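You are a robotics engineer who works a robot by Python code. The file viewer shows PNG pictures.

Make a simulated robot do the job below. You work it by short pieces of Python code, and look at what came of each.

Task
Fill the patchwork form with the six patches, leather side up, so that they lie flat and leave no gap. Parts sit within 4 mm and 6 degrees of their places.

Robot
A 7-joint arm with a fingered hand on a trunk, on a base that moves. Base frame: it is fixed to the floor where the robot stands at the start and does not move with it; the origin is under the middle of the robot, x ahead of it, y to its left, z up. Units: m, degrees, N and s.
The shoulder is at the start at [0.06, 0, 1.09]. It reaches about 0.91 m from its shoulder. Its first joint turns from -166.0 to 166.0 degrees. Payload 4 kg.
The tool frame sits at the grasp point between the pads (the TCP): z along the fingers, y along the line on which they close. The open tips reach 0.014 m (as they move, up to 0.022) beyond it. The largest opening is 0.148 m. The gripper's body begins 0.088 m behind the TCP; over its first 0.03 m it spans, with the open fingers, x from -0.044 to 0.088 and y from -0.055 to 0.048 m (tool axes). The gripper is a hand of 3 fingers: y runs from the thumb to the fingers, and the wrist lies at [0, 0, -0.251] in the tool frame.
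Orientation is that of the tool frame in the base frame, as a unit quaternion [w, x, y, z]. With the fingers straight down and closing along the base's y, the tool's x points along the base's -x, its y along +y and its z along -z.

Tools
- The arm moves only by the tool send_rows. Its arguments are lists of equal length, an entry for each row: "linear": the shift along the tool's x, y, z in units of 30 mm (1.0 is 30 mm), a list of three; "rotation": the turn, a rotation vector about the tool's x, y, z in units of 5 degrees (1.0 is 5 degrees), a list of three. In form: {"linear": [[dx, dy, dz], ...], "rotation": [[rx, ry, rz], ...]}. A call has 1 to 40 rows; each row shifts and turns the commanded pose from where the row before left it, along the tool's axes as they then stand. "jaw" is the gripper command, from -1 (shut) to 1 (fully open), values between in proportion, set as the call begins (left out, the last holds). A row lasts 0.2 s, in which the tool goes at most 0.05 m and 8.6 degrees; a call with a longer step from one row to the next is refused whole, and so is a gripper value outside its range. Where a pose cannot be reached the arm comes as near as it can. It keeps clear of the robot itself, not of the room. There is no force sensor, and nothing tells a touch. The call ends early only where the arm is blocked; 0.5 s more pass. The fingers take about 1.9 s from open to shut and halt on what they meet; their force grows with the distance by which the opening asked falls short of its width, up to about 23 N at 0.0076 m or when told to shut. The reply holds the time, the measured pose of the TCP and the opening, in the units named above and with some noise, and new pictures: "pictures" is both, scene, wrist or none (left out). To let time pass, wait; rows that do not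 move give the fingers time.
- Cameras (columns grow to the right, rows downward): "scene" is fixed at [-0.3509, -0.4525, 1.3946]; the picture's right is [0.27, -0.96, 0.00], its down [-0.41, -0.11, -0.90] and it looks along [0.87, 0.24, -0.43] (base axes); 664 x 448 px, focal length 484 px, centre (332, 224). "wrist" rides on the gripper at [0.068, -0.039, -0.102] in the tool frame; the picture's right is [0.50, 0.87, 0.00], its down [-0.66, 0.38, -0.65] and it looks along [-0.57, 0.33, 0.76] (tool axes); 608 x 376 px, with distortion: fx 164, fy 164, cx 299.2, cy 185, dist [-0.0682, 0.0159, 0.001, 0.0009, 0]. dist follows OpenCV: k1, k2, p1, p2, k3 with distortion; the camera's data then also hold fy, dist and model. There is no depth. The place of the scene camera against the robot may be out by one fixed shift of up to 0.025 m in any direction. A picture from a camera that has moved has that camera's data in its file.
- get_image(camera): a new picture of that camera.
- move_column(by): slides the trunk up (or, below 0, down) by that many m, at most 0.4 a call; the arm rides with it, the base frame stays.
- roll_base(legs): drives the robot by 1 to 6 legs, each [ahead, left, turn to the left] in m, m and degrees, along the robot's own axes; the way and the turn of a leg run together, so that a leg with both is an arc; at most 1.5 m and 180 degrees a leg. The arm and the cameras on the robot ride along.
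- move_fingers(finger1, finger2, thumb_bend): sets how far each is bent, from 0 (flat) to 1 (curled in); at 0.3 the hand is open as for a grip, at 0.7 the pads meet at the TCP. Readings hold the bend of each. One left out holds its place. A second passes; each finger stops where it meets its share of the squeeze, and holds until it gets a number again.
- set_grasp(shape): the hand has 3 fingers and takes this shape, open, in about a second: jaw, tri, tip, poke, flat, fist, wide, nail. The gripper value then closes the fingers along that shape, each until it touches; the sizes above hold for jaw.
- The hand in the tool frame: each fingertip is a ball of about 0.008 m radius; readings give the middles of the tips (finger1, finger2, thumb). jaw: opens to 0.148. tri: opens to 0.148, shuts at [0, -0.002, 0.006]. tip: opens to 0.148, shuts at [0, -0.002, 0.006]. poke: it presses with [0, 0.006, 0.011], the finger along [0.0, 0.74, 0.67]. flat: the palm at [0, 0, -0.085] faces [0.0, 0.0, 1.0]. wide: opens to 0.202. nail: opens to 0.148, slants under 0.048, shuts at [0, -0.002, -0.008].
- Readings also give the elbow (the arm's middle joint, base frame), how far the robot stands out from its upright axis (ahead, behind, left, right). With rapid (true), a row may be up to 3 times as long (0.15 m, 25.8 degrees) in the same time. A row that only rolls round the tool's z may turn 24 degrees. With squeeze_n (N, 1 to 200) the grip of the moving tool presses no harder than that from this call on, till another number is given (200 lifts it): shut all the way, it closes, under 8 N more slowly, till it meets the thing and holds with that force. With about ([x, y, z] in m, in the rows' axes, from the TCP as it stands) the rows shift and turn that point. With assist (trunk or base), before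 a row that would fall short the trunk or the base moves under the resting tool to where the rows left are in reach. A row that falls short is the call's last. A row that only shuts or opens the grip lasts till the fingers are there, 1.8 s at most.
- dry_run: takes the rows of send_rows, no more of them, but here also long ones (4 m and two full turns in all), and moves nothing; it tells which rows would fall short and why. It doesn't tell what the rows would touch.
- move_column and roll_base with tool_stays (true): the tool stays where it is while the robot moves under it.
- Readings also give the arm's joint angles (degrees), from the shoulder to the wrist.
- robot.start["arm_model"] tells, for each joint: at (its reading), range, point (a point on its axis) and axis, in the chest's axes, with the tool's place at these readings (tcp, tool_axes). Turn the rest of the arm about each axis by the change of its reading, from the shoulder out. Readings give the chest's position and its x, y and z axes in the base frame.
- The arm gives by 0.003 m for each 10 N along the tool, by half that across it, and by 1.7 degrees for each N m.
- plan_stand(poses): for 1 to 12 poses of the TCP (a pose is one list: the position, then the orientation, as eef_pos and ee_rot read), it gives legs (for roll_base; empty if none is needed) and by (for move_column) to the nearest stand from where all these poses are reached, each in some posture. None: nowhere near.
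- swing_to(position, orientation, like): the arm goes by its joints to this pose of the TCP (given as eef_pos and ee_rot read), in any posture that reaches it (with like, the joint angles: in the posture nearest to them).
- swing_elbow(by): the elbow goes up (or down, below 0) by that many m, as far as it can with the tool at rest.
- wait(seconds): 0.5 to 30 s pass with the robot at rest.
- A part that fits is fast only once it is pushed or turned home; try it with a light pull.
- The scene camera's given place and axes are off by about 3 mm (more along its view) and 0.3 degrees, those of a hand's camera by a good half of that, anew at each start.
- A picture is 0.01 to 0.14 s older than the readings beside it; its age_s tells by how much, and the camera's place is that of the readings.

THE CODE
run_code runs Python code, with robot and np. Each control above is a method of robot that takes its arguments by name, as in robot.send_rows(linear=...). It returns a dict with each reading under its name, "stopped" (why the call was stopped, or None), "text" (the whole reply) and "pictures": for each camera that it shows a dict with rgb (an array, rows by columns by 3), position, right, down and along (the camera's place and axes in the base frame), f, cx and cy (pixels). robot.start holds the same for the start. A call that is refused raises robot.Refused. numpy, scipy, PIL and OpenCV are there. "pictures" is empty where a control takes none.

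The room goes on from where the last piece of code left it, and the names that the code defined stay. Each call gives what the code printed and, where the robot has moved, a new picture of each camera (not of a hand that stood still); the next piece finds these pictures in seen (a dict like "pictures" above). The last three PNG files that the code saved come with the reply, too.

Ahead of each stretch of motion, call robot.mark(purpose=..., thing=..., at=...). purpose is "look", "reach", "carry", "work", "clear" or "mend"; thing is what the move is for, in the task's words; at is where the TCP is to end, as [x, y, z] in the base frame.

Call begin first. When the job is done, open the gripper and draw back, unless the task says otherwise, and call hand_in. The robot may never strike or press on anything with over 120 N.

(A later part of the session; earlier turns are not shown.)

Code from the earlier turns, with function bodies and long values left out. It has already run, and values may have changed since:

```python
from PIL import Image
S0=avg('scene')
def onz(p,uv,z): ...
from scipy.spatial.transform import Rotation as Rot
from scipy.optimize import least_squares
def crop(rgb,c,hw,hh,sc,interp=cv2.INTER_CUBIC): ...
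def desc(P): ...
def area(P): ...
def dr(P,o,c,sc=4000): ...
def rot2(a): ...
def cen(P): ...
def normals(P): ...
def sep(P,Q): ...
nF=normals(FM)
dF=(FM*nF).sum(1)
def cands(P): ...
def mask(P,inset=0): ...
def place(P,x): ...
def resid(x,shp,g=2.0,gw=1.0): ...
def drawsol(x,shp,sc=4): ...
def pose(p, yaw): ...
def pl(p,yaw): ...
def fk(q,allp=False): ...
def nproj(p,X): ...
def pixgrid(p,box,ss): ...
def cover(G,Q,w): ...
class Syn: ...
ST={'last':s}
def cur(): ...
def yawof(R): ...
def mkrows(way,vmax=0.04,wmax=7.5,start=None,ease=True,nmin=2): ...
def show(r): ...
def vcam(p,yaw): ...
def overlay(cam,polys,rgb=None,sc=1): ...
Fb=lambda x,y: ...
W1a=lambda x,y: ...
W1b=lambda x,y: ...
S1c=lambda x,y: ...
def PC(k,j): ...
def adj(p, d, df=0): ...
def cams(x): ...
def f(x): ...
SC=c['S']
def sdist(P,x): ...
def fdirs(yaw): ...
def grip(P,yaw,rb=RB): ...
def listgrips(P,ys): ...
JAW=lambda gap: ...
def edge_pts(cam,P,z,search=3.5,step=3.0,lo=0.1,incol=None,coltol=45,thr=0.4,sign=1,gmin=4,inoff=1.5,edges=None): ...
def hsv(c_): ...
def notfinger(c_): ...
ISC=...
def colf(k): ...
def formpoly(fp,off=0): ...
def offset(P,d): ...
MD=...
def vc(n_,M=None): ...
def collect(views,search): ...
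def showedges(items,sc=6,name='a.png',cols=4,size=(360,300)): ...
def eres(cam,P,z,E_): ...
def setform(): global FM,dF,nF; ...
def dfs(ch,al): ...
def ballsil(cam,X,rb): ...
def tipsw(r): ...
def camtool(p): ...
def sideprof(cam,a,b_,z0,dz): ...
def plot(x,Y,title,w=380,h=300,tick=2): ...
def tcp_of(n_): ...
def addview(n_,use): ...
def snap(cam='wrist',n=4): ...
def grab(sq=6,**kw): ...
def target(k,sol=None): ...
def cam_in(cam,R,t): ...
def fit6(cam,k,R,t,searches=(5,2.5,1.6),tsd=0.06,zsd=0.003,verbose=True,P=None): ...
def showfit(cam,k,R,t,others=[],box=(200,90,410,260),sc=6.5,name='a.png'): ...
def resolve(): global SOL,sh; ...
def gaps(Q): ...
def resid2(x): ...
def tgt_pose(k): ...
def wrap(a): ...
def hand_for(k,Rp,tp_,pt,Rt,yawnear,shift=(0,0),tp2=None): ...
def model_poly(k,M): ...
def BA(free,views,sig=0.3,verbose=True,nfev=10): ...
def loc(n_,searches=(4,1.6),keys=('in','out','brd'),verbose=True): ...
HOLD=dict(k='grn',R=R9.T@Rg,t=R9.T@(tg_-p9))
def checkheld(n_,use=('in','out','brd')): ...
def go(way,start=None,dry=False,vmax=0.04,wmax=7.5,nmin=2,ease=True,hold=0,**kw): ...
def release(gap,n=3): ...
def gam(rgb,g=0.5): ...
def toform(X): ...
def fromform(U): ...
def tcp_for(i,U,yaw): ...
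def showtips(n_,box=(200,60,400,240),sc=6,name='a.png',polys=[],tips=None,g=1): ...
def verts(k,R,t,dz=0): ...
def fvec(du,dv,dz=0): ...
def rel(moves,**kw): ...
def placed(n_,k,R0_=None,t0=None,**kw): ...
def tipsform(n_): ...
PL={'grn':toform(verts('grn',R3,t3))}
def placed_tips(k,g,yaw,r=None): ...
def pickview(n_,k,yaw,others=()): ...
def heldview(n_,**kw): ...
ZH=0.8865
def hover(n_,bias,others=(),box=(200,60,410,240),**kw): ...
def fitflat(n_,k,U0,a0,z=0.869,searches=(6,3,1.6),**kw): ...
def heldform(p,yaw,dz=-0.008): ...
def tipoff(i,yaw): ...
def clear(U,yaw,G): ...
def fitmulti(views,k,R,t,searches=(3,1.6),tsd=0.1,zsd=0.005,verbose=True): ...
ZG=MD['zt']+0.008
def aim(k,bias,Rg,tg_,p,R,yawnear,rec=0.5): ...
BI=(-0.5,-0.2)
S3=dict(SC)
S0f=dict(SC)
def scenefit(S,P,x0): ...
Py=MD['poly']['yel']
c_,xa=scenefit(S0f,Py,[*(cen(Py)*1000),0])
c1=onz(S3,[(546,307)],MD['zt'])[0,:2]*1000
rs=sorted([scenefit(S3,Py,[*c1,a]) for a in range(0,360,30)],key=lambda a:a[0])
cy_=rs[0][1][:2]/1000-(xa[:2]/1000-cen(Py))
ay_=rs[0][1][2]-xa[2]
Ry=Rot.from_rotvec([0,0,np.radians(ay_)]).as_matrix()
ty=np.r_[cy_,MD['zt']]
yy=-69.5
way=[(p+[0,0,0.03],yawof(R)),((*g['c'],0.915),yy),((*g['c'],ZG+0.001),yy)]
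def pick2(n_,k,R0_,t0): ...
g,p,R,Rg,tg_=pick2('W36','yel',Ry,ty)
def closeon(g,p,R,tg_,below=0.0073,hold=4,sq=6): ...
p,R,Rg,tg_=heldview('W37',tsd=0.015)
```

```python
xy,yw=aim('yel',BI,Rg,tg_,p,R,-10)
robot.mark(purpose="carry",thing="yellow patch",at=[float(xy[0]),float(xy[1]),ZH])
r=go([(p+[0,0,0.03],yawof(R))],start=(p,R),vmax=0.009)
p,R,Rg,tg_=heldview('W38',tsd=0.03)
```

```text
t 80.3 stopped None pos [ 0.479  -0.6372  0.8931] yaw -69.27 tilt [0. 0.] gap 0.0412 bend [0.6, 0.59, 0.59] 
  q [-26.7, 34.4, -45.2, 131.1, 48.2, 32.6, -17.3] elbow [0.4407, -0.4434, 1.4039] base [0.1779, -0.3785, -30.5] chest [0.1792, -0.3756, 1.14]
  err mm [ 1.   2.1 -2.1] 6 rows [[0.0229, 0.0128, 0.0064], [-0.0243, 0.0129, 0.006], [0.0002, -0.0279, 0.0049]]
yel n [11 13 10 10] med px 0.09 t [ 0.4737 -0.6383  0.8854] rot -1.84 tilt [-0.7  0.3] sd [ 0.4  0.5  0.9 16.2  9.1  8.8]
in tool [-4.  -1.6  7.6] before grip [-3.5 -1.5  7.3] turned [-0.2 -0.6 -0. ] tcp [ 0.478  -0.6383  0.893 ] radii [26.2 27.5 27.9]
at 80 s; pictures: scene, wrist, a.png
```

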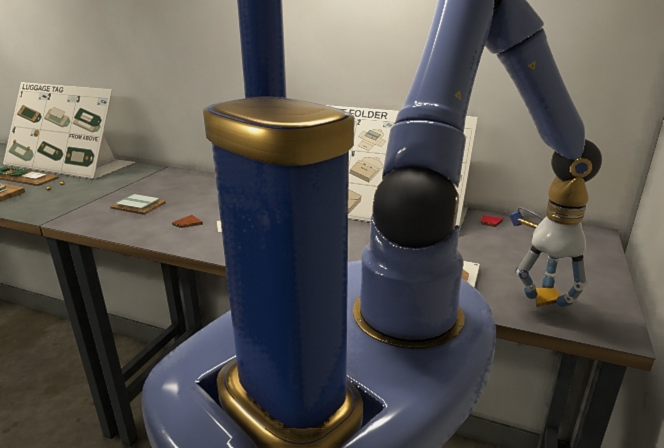

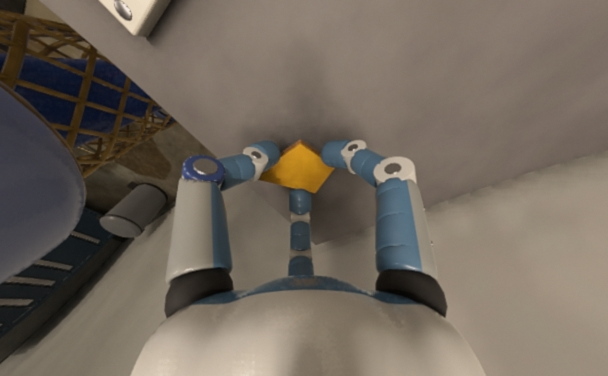

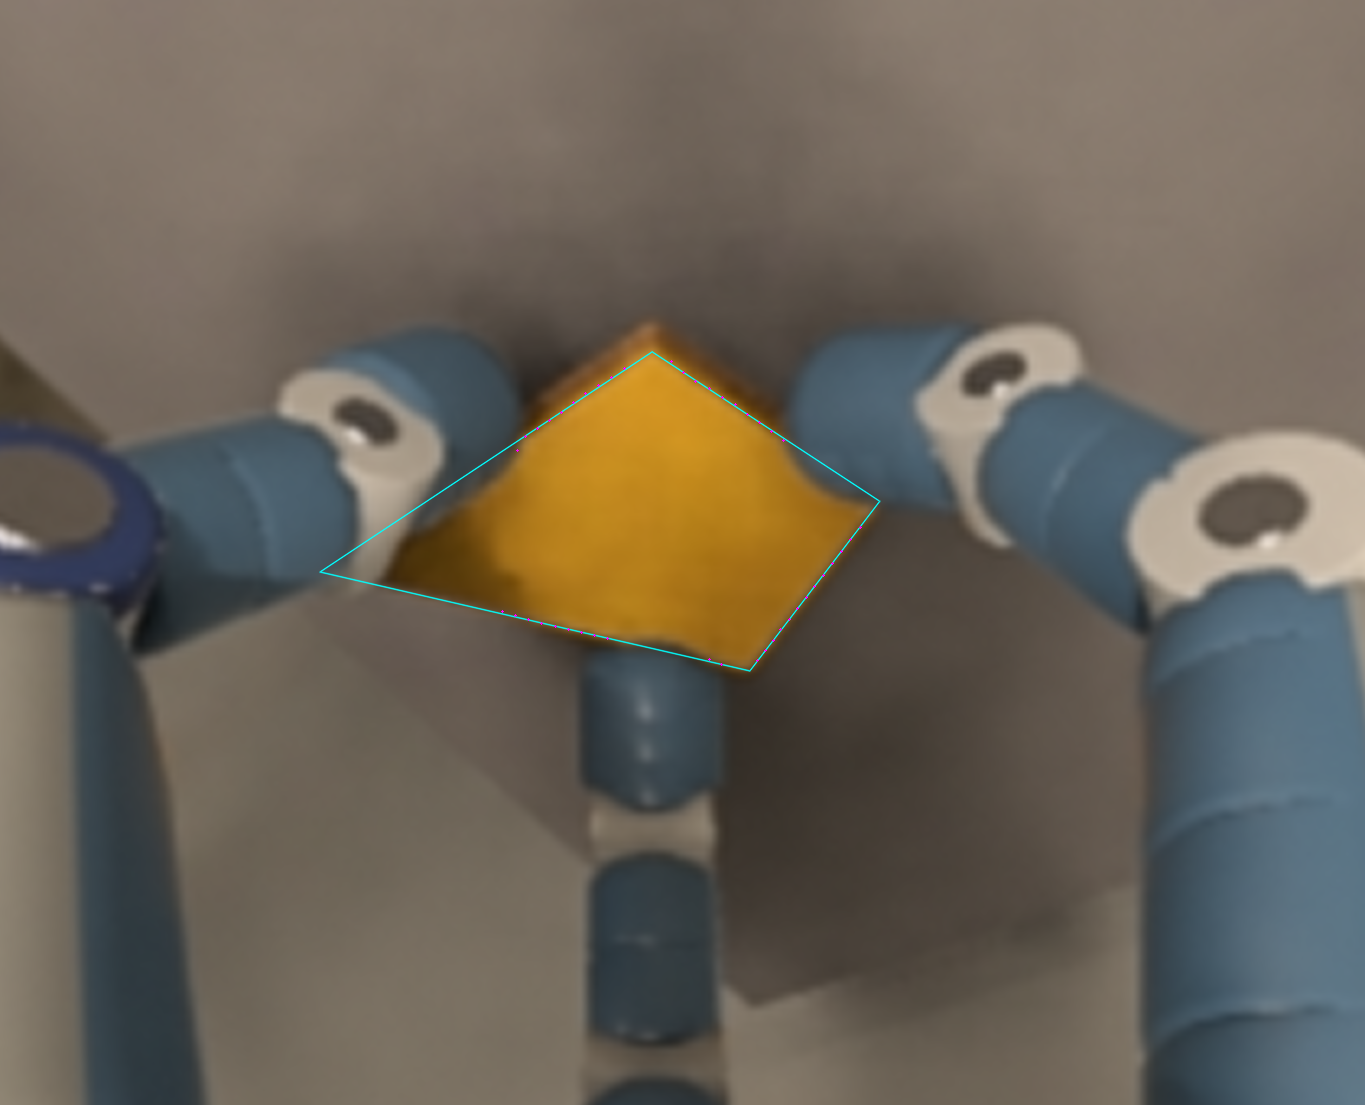

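```python
HOLD['t']=np.array([-0.0037,-0.0019,0.0072]);Rg=R@HOLD['R0'];tg_=p+R@HOLD['t'];HOLD['R']=HOLD['R0'].copy()
xy,yw=aim('yel',BI,Rg,tg_,p,R,-10);print(xy,yw)
pm=p[:2]*0.75+xy*0.25
way=[((*pm,0.906),yawof(R)*0.75+yw*0.25),((*xy,0.906),yw),((*xy,ZH+0.002),yw)]
r=go(way,start=(p,R),vmax=0.024,wmax=6.5,hold=1)
p,R,Rg,tg_,xy,yw=hover('W39',BI,tsd=0.012,zsd=0.0005)
```

```text
[ 0.56320068 -0.40898208] -9.963854250589634
t 83.4 stopped None pos [ 0.5643 -0.4067  0.89  ] yaw -10.23 tilt [0.09 0.07] gap 0.0412 bend [0.6, 0.59, 0.59] 
  q [-58.9, 29.9, -32.7, 132.4, 37.5, 26.6, -24.7] elbow [0.4092, -0.3301, 1.4189] base [0.1779, -0.3785, -30.5] chest [0.1785, -0.3766, 1.1406]
  err mm [1.1 2.3 1.5] 14 rows [[0.0229, 0.0128, 0.0064], [-0.0244, 0.0135, 0.006], [-0.0004, -0.0273, 0.0047]]
W39 dv [ 0.4 -0.9  0.3  1.5  0.7 -0.8] cost 14.7 n 214 tcp [ 0.5645 -0.409   0.8895] yaw -10.20
yel n [22 10  9 12] med px 0.08 t [ 0.5656 -0.4131  0.8816] rot 58.13 tilt [-0.5 -1.8] sd [0.2 0.3 0.4 7.2 8.4 9.2]
in tool [-3.8  1.8  7.9] was [-3.7 -1.9  7.2] turned [ 1.5 -0.3  0.8]
correction (u,v) mm [-0.1 -5. ] deg -0.2 underside [872.6 873.3 874.3 874.3] [[101.3, 41.5], [90.6, 101.4], [57.9, 100.8], [52.8, 66.3]]
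at 83 s; pictures: scene, wrist, a.png
```

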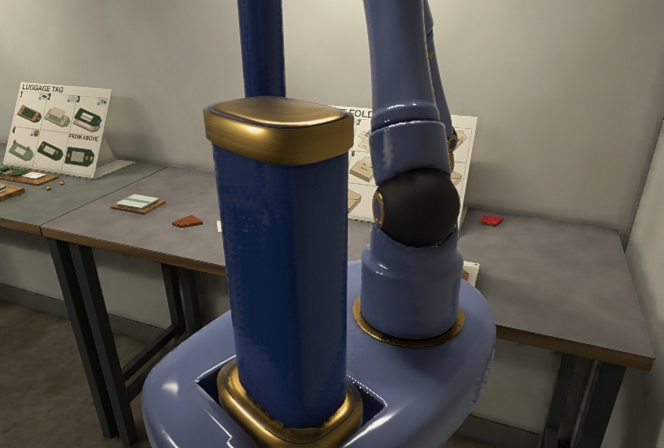

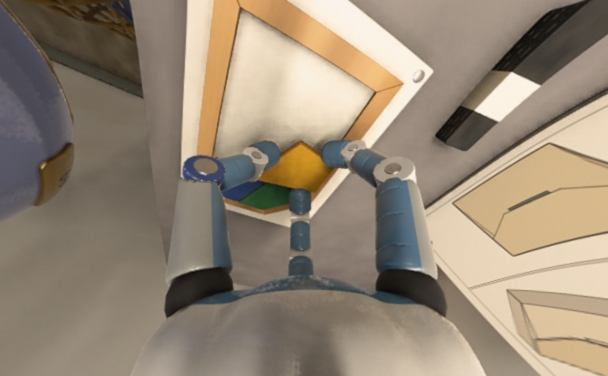

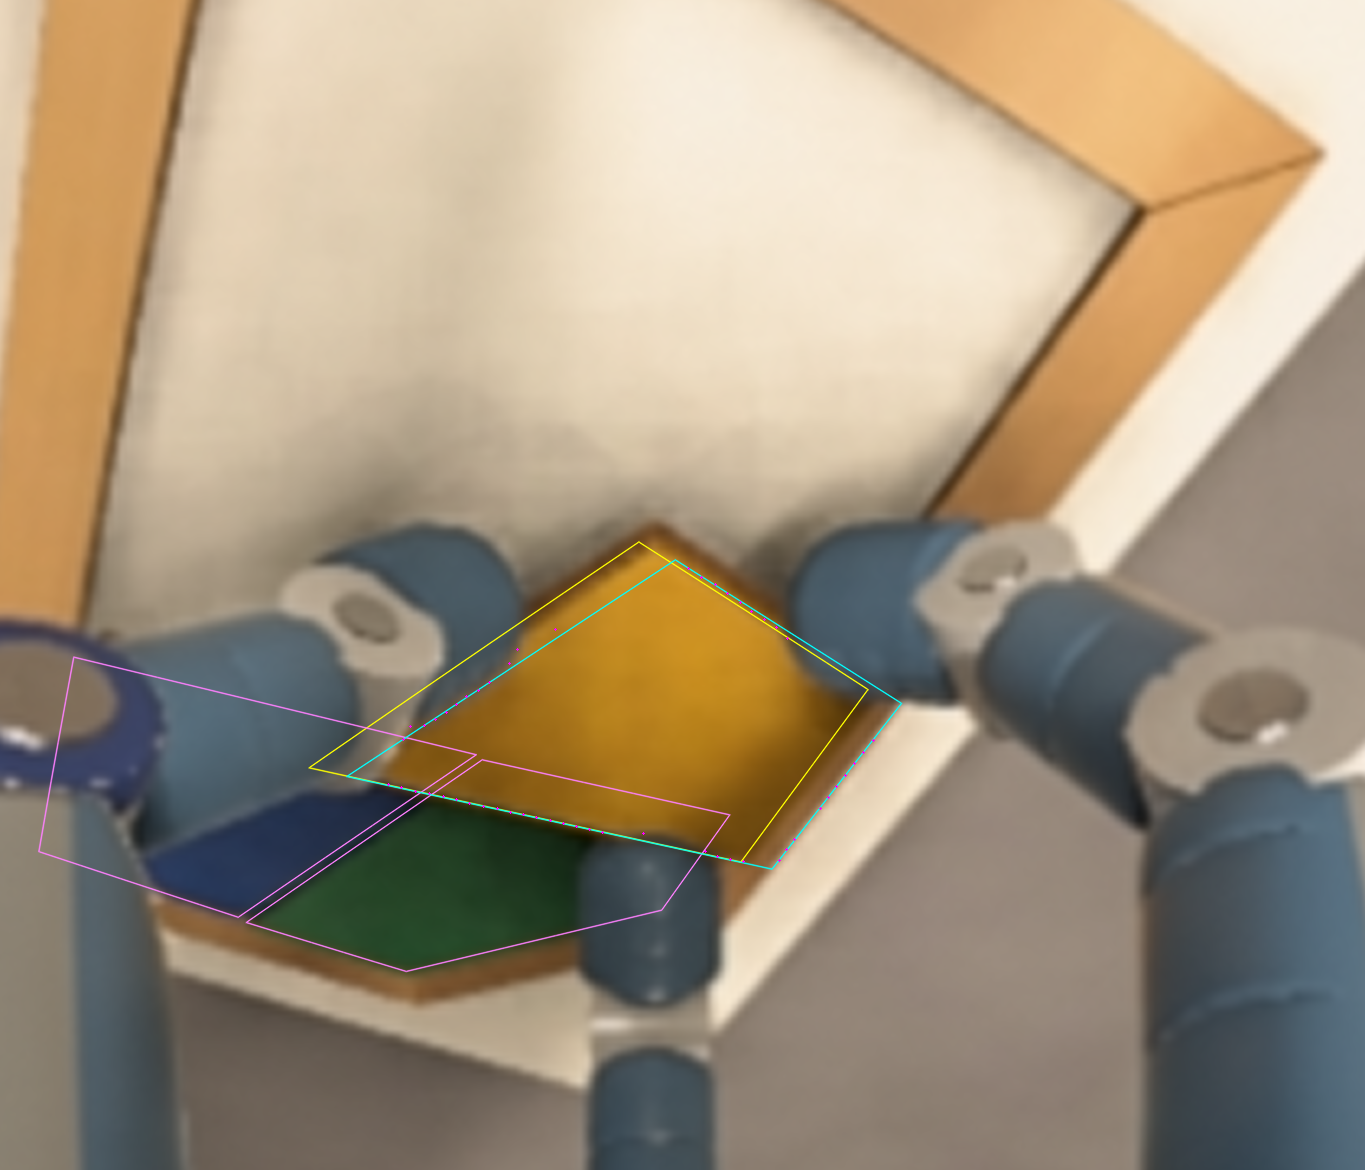

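```python
ISC['yel']=lambda h,s,v:30<h<52 and s>.72 and v>.3
ISC['rim']=lambda h,s,v:22<h<42 and .33<s<.72 and v>.5
def rehover(n_,bias,box=(200,60,410,240),searches=(1.8,1.4),**kw):
    p,R=tcp_of(n_);k=HOLD['k']
    Rg,tg_=fit6(vc(n_),k,R@HOLD['R'],p+R@HOLD['t'],searches=searches,**kw)
    print('in tool',(R.T@(tg_-p)*1000).round(1),'was',(HOLD['t']*1000).round(1),'turned',np.degrees(Rot.from_matrix(Rg@HOLD['R0'].T@R.T).as_rotvec()).round(1))
    showfit(vc(n_),k,Rg,tg_,others=[(target(k),tg_[2],(255,255,0))]+[(fromform(PL[j]),0.8693,(255,128,255)) for j in PL],box=box)
    xy,yw=aim(k,bias,Rg,tg_,p,R,ST['yaw']);print('correction (u,v) mm',(toform(xy)-toform(p)).round(1),'deg %.1f'%wrap(yw-yawof(R)),'underside',(verts(k,Rg,tg_,-.008)[:,2]*1000).round(1),toform(verts(k,Rg,tg_,-.008)).round(1).tolist())
    return p,R,Rg,tg_,xy,yw
def hover(n_,bias,**kw):
    addview(n_,['in','out','brd']);loc(n_);return rehover(n_,bias,**kw)
HOLD['t']=np.array([-0.0037,-0.0019,0.0072]);HOLD['R']=HOLD['R0'].copy();loc('W39',searches=(1.6,))
p,R,Rg,tg_,xy,yw=rehover('W39',BI,tsd=0.012,zsd=0.0005)
```

```text
W39 dv [ 0.5 -0.8  0.3  1.6  0.7 -0.9] cost 14.0 n 213 tcp [ 0.5645 -0.409   0.8895] yaw -10.19
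yel n [19 13 10  9] med px 0.08 t [ 0.5624 -0.4126  0.882 ] rot 56.71 tilt [ 0.7 -0.5] sd [0.2 0.3 0.4 7.7 6.4 8.2]
in tool [-3.9 -1.5  7.5] was [-3.7 -1.9  7.2] turned [ 0.2  0.8 -0.7]
correction (u,v) mm [-0.1 -1.7] deg 0.6 underside [874.3 873.6 873.8 874.3] [[100.6, 37.6], [91.3, 97.7], [58.6, 97.9], [52.6, 63.6]]
at 83 s; pictures: a.png
```

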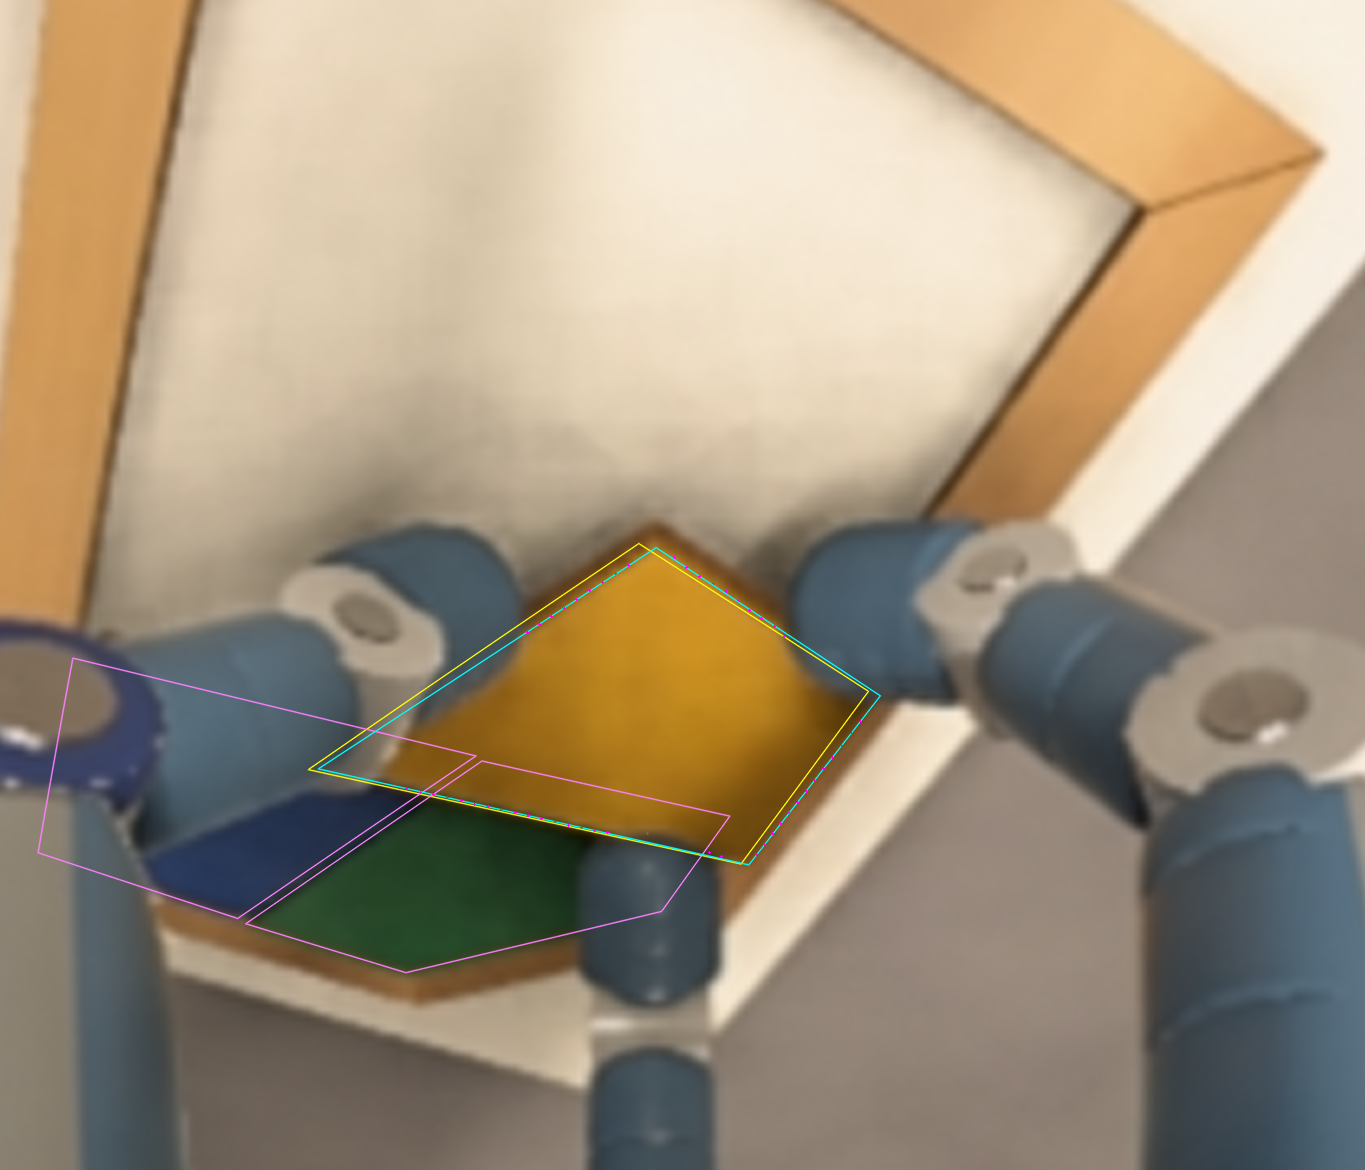

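```python
r=go([((*xy,0.8860),yw)],start=(p,R),vmax=0.003,nmin=2,ease=False,hold=2)
p,R,Rg,tg_,xy,yw=hover('W40',BI,tsd=0.012,zsd=0.0005)
def gapsto(k,Q):
    A_=dict(PL);A_[k]=Q;out={}
    for j in PL:
        if j!=k and sep(Q,PL[j])<8:out[j]=round(float(sep(Q,PL[j])),1)
    d=(dF-Q@nF.T).min(0)
    for i,nm in enumerate(['front','right','cut','back','left']):
        if d[i]<8:out[nm]=round(float(d[i]),1)
    return out
print(gapsto('yel',toform(verts('yel',Rg,tg_,-.008))))
```

```text
t 84.3 stopped None pos [ 0.562  -0.4067  0.8876] yaw -9.41 tilt [ 0.13 -0.34] gap 0.0412 bend [0.6, 0.59, 0.59] 
  q [-59.0, 30.1, -32.2, 132.9, 37.6, 25.5, -25.2] elbow [0.4115, -0.3293, 1.4178] base [0.1779, -0.3785, -30.5] chest [0.1785, -0.3765, 1.1406]
  err mm [-0.9  2.   1.6] 4 rows [[0.0229, 0.0128, 0.0064], [-0.0244, 0.0135, 0.006], [-0.0004, -0.0273, 0.0047]]
W40 dv [0.7 0.5 0.9 1.9 0.1 0.6] cost 16.2 n 217 tcp [ 0.5623 -0.4085  0.8866] yaw -9.41
yel n [21 13 10  9] med px 0.07 t [ 0.5605 -0.4123  0.8791] rot 57.82 tilt [ 0.8 -0.1] sd [0.2 0.3 0.4 7.4 6.4 8.1]
in tool [-4.  -1.2  7.6] was [-3.7 -1.9  7.2] turned [ 0.3  1.1 -0.3]
correction (u,v) mm [0.  0.4] deg -0.4 underside [871.5 870.7 870.7 871.2] [[101.2, 36.1], [90.8, 96.0], [58.0, 95.6], [52.8, 61.1]]
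{'grn': 2.7, 'blu': 1.5, 'back': 1.7}
at 84 s; pictures: scene, wrist, a.png
```

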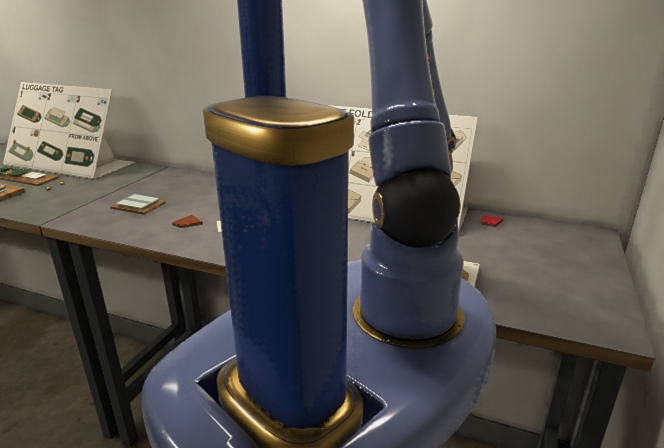

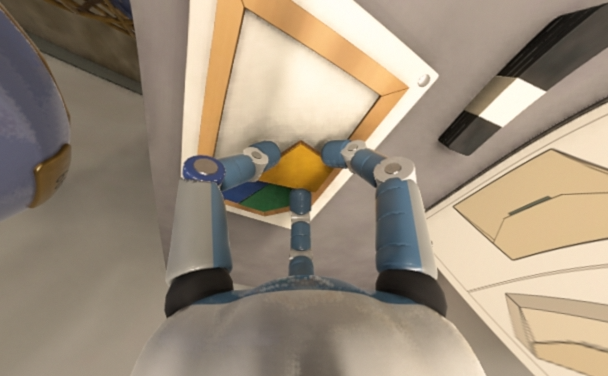

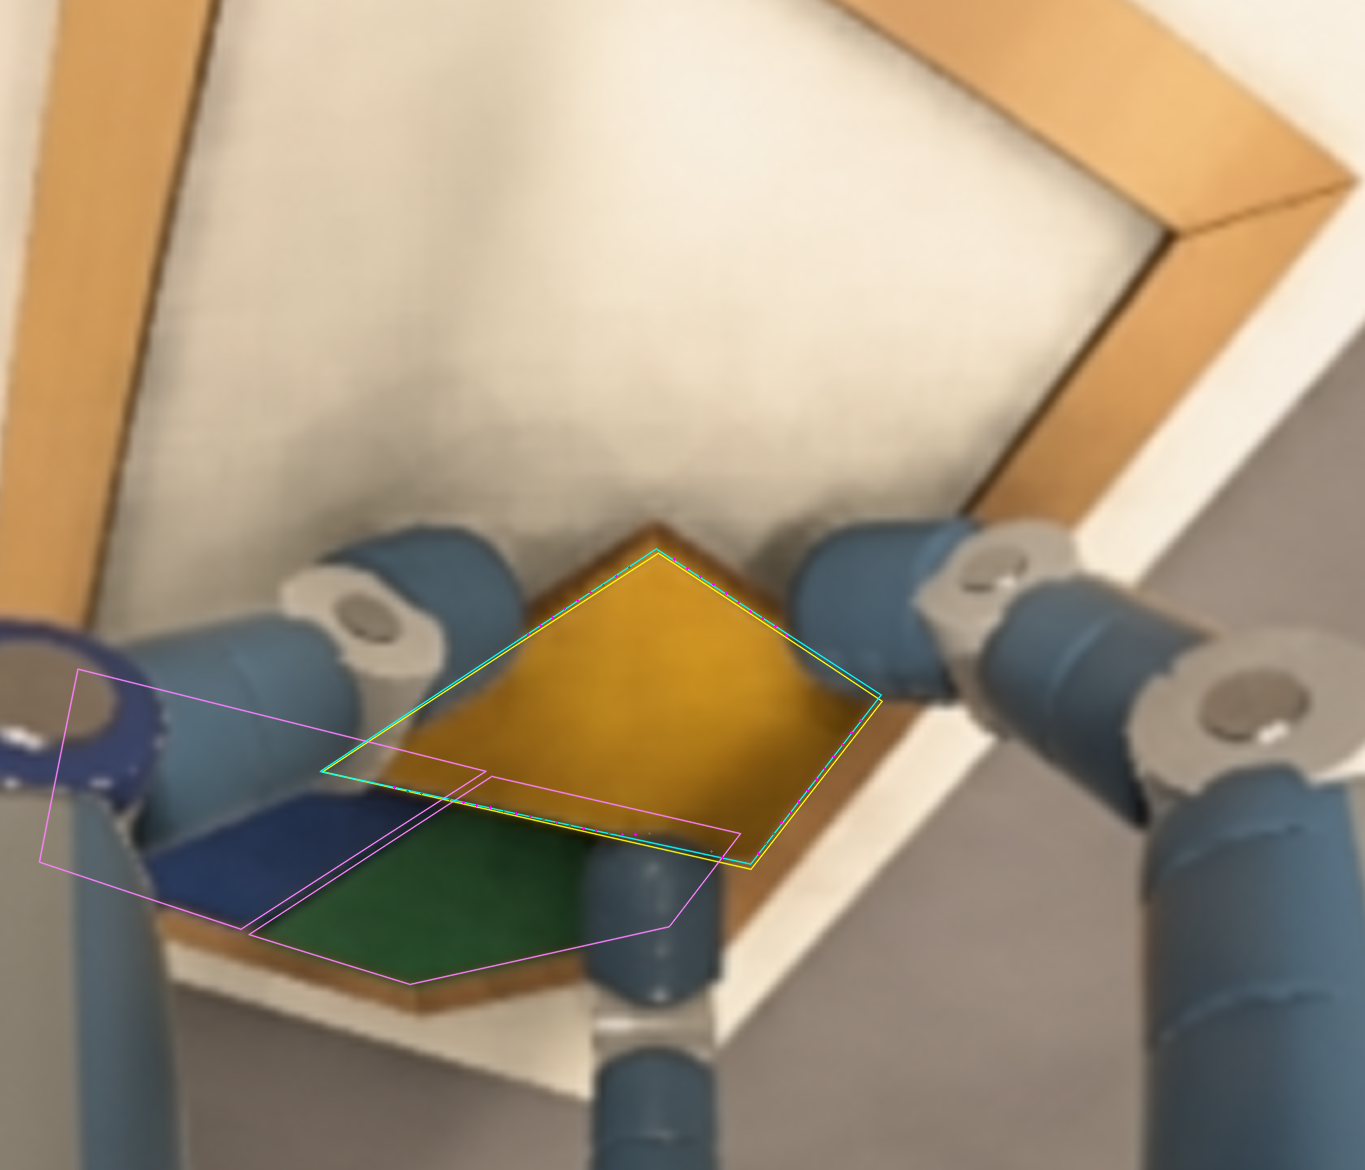

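```python
robot.mark(purpose="clear",thing="yellow patch",at=[float(v) for v in ST['cmd'][0]])
r=release(0.060,n=2)
def after(n_,k,box=(200,60,410,240)):
    addview(n_,['in','out','brd']);loc(n_)
    R2,t2=placed(n_,k,searches=(3,1.6))
    Rf,tf=fitflat(n_,k,toform(t2),0,z=0.8693,tsd=0.001,zsd=0.0002,searches=(2.5,1.6))
    showfit(vc(n_),k,Rf,tf,others=[(target(k),0.8693,(255,255,0))]+[(fromform(PL[j]),0.8693,(255,128,255)) for j in PL if j!=k],box=box)
    print(gapsto(k,toform(verts(k,Rf,tf))));return Rf,tf
Rf,tf=after('W41','yel')
```

```text
t 85.7 stopped None pos [ 0.562  -0.4066  0.8877] yaw -9.41 tilt [ 0.13 -0.34] gap 0.0595 bend [0.54, 0.54, 0.53] 
  q [-59.0, 30.1, -32.2, 132.9, 37.6, 25.5, -25.1] elbow [0.4115, -0.3293, 1.4178] base [0.1779, -0.3785, -30.5] chest [0.1784, -0.3765, 1.1406]
[[0.0331, 0.0191, 0.0064], [-0.0326, 0.0188, 0.0059], [0.0006, -0.0381, 0.0045]]
W41 dv [0.7 0.5 0.9 2.2 0.2 0.5] cost 19.3 n 223 tcp [ 0.5624 -0.4085  0.8867] yaw -9.40
yel n [27 13 16 24] med px 0.08 t [ 0.5583 -0.4125  0.869 ] rot 55.01 tilt [-0.1  0.9] sd [ 0.2  0.3  0.6 11.6  9.4  6.3]
  off mm (u,v) [-0.  -2.5] deg -2.6 under [[100.1, 33.0], [92.6, 93.3], [59.9, 94.5], [52.9, 60.4]] [861.2 861.3 860.8 860.6]
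yel n [27 13 16 23] med px 0.09 t [ 0.5582 -0.4123  0.8694] rot 55.10 tilt [-0.  0.] sd [0.1 0.1 0.2 1.  1.  3.9]
  off mm (u,v) [-0.2 -2.7] deg -2.5 under [[99.8, 32.8], [92.2, 93.2], [59.5, 94.3], [52.6, 60.1]] [861.4 861.4 861.4 861.4]
{'grn': 1.8, 'blu': 2.8, 'back': 3.4}
at 86 s; pictures: scene, wrist, a.png
```

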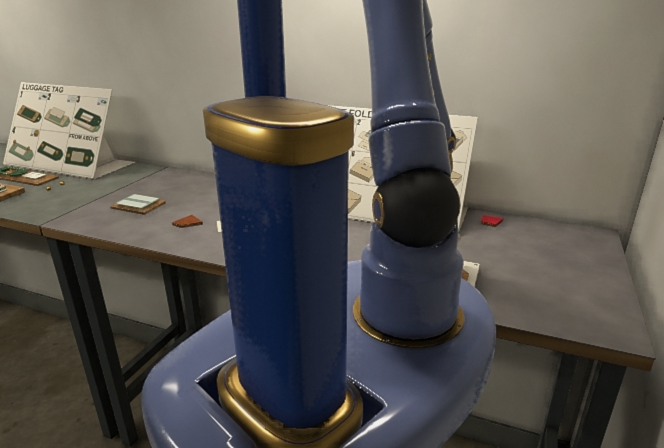

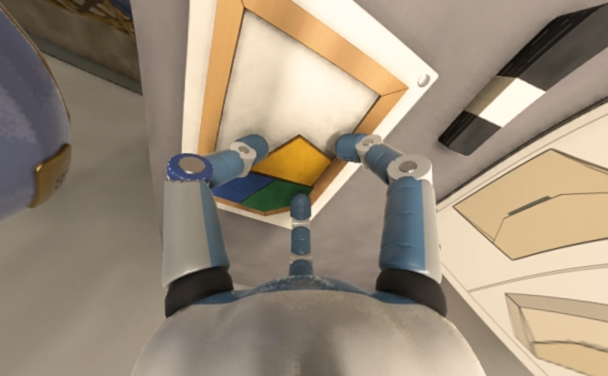

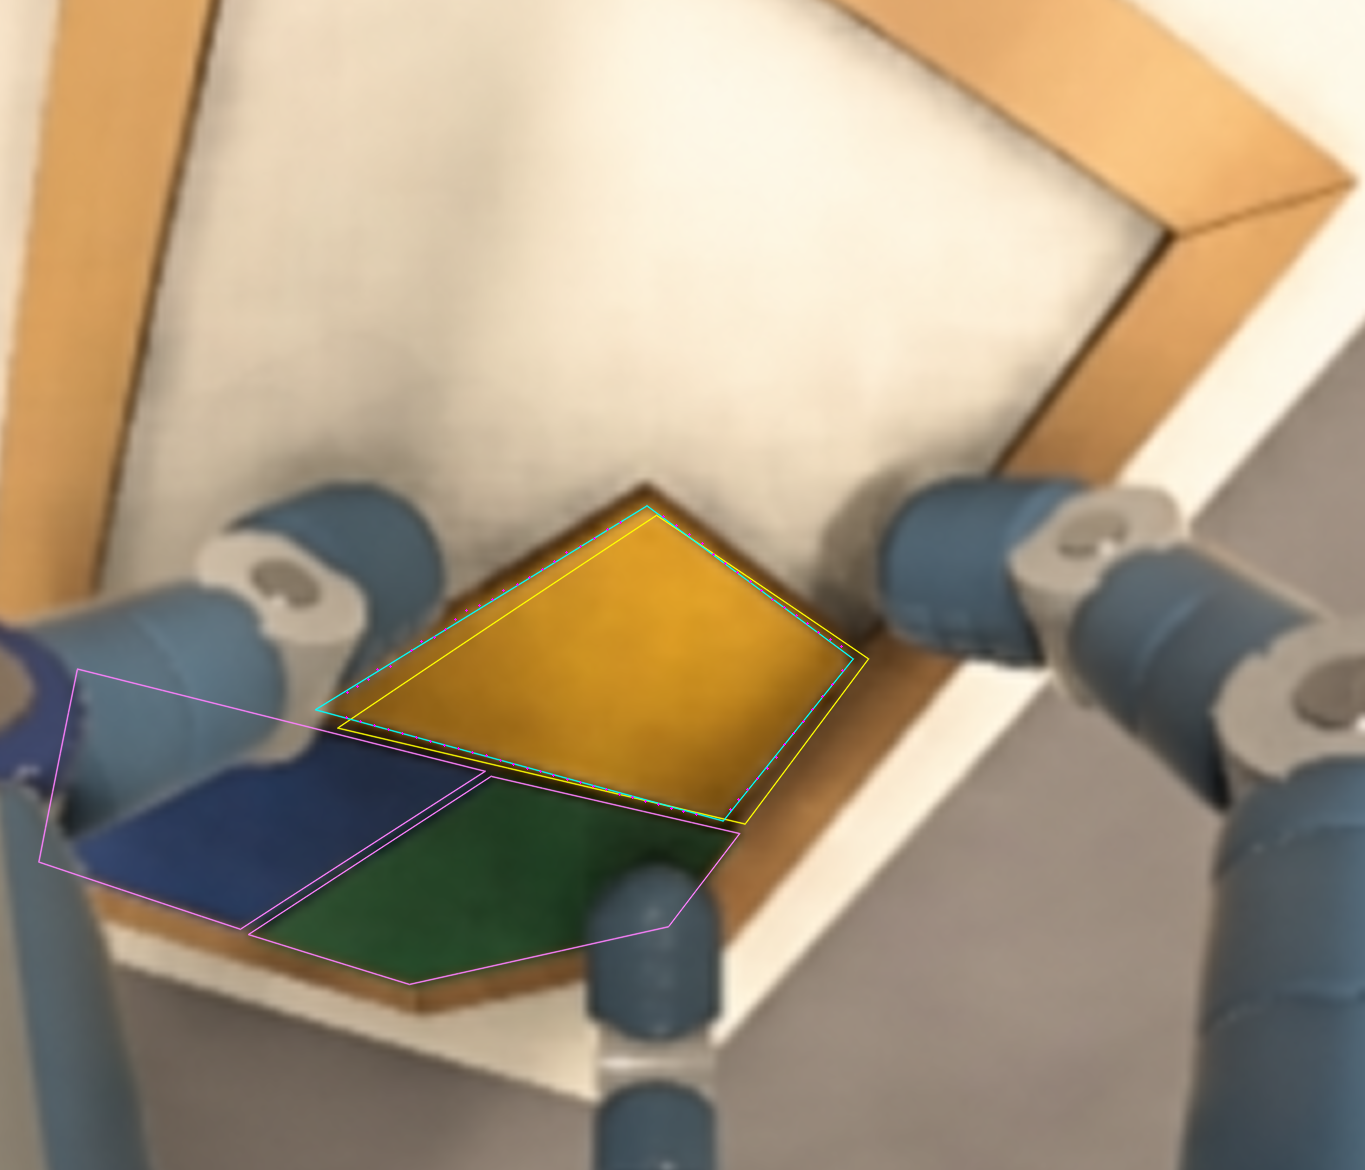

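```python
PL['yel']=toform(verts('yel',Rf,tf));p,R=tcp_of('W41');yw=yawof(R);TP=np.array(ST['last']['fingertips'])
Y=PL['yel'];e_=Y[0]-Y[3];e_/=np.linalg.norm(e_);nin=np.array([-e_[1],e_[0]]);cp=Y[3]+e_*(77.8-Y[3][0])/e_[0]
dpush=np.array([np.cos(np.radians(78)),np.sin(np.radians(78))]);fc=cp-nin*5.5
U0=fc-dpush*5-tipoff(1,yw);print(cp,[(U0+tipoff(i,yw)).round(1) for i in range(3)])
zz=0.8818
robot.mark(purpose="work",thing="yellow patch",at=[*map(float,fromform(U0+dpush*8.5)),zz])
way=[((*fromform(toform(p)*0.8+U0*0.2),0.894),yw),((*fromform(U0),0.893),yw),((*fromform(U0),zz),yw)]
go(way,start=(p,R),dry=True)
```

```text
[77.8        45.56202194] [array([ 8.4, 39.8]), array([74. , 35.9]), array([ 37.7, -19.1])]
4 every row is in reach
fingertips at the last pose, as now bent (base frame): [[0.537, -0.341, 0.876], [0.526, -0.406, 0.876], [0.475, -0.364, 0.877]]
at 86 s; pictures: scene, wrist
```

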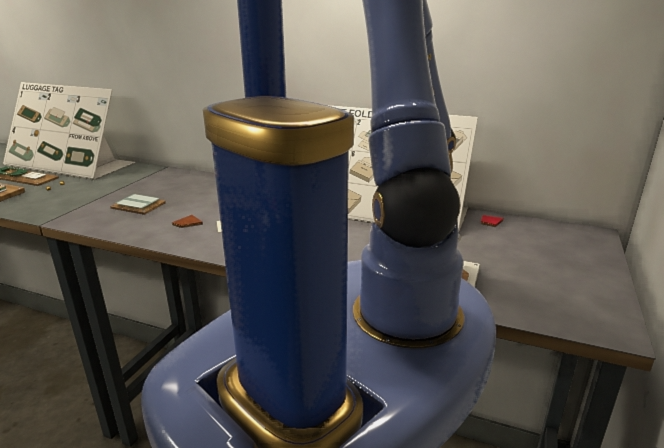

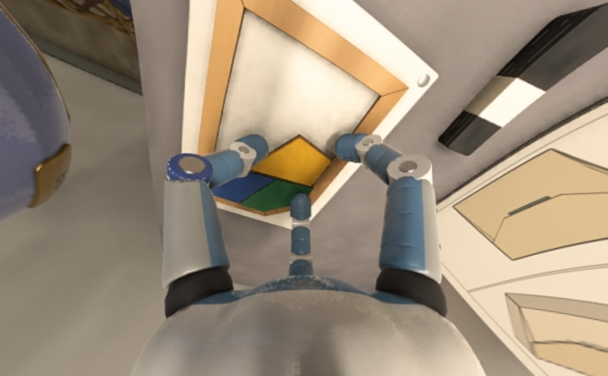

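```python
way=[((*p[:2],0.898),yw),((*fromform(U0),0.896),yw),((*fromform(U0),zz),yw)]
r=go(way,start=(p,R),vmax=0.014,hold=1)
addview('W42',['in','out','brd']);loc('W42');p,R=tcp_of('W42');print(tipsform('W42').round(1))
Rf,tf=fitflat('W42','yel',toform(tf),-2.5,z=0.8693,tsd=0.001,zsd=0.0002,searches=(2.5,1.6))
showtips('W42',box=(220,100,460,260),polys=[(verts('yel',Rf,tf)[:,:2],0.8693,(0,255,255))]+[(fromform(PL[j]),0.8693,(255,128,255)) for j in('grn','blu')],g=0.8)
```

```text
t 87.7 stopped None pos [ 0.5138 -0.3688  0.882 ] yaw -9.41 tilt [-0.32  0.03] gap 0.0595 bend [0.54, 0.54, 0.53] 
  q [-63.9, 26.3, -28.6, 141.8, 39.9, 19.3, -21.3] elbow [0.3869, -0.3229, 1.4291] base [0.1779, -0.3785, -30.5] chest [0.1786, -0.3765, 1.1406]
  err mm [0.5 1.3 0.2] 9 rows [[0.0331, 0.0191, 0.0064], [-0.0326, 0.0188, 0.0059], [0.0006, -0.0381, 0.0045]]
W42 dv [-0.7  0.2  0.2  2.  -0.1  1.6] cost 33.4 n 233 tcp [ 0.5119 -0.3714  0.8808] yaw -9.45
[[  9.9  38.6]
 [ 75.5  34.6]
 [ 39.1 -20.3]]
yel n [7 7 1 7] med px 0.07 t [ 0.558  -0.4124  0.8693] rot 55.63 tilt [-0.  0.] sd [ 0.2  0.3  0.2  1.   1.  18.3]
  off mm (u,v) [-0.1 -2.8] deg -2.0 under [[100.2, 32.9], [92.1, 93.1], [59.4, 94.0], [52.8, 59.7]] [861.3 861.3 861.3 861.3]
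at 88 s; pictures: scene, wrist, a.png
```

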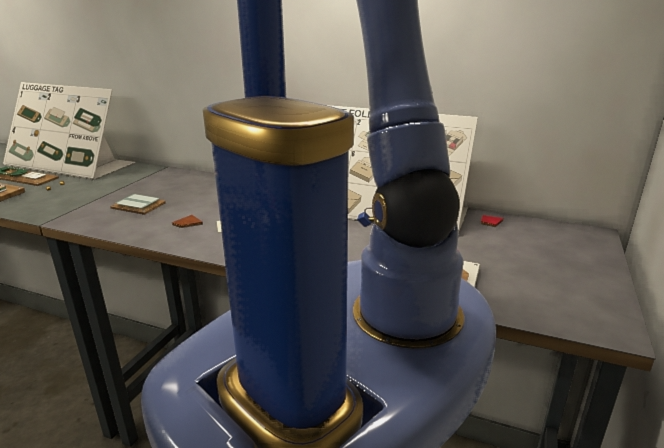

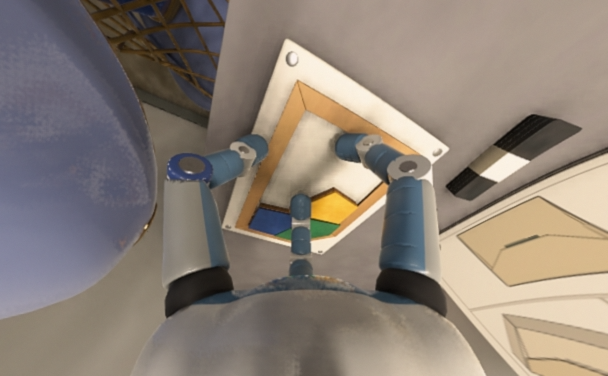

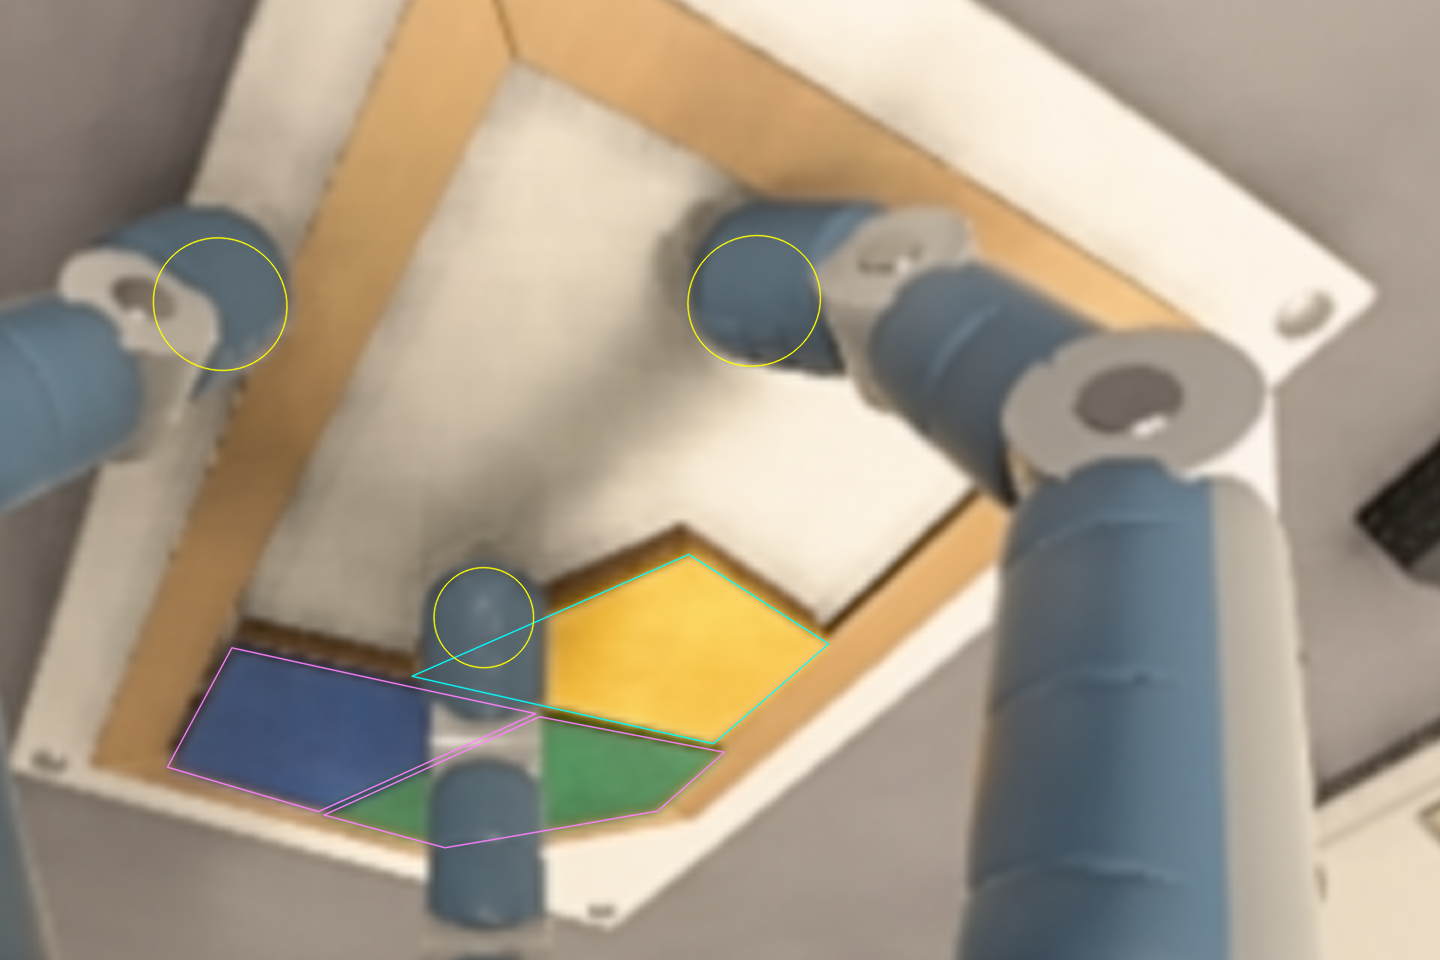

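```python
r=rel([(0.8,8.0,0.9)],vmax=0.003,hold=1)
addview('W43',['in','out','brd']);loc('W43');print(tipsform('W43').round(1))
Rf,tf=fitflat('W43','yel',toform(tf)+[0.5,3],0,z=0.8693,tsd=0.001,zsd=0.0002,searches=(3,1.6));print(gapsto('yel',toform(verts('yel',Rf,tf))))
showtips('W43',box=(220,100,460,260),polys=[(verts('yel',Rf,tf)[:,:2],0.8693,(0,255,255))]+[(fromform(PL[j]),0.8693,(255,128,255)) for j in('grn','blu')],g=0.8)
```

```text
t 88.9 stopped None pos [ 0.5193 -0.3701  0.8828] yaw -9.41 tilt [-0.32  0.03] gap 0.0595 bend [0.54, 0.54, 0.53] 
  q [-64.1, 26.7, -29.3, 140.4, 39.0, 20.5, -20.7] elbow [0.3919, -0.318, 1.427] base [0.1779, -0.3785, -30.5] chest [0.1784, -0.3765, 1.1406]
  err mm [-1.8  1.6  0.1] 6 rows [[0.0331, 0.0191, 0.0064], [-0.0326, 0.0188, 0.0059], [0.0006, -0.0381, 0.0045]]
W43 dv [ 1.  -0.  -0.1  2.6  1.1  1.7] cost 33.6 n 238 tcp [ 0.5197 -0.3723  0.8826] yaw -9.40
[[  9.9  46.4]
 [ 75.5  42.5]
 [ 39.2 -12.5]]
yel n [10  6  2  7] med px 0.03 t [ 0.5609 -0.4138  0.8693] rot 57.17 tilt [ 0. -0.] sd [ 0.2  0.3  0.2  1.   1.  15.3]
  off mm (u,v) [1.  0.2] deg -0.4 under [[102.3, 36.5], [92.5, 96.5], [59.8, 96.5], [54.1, 62.1]] [861.3 861.3 861.3 861.3]
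{'grn': 0.9, 'blu': 0.4, 'back': 1.2}
at 89 s; pictures: scene, wrist, a.png
```

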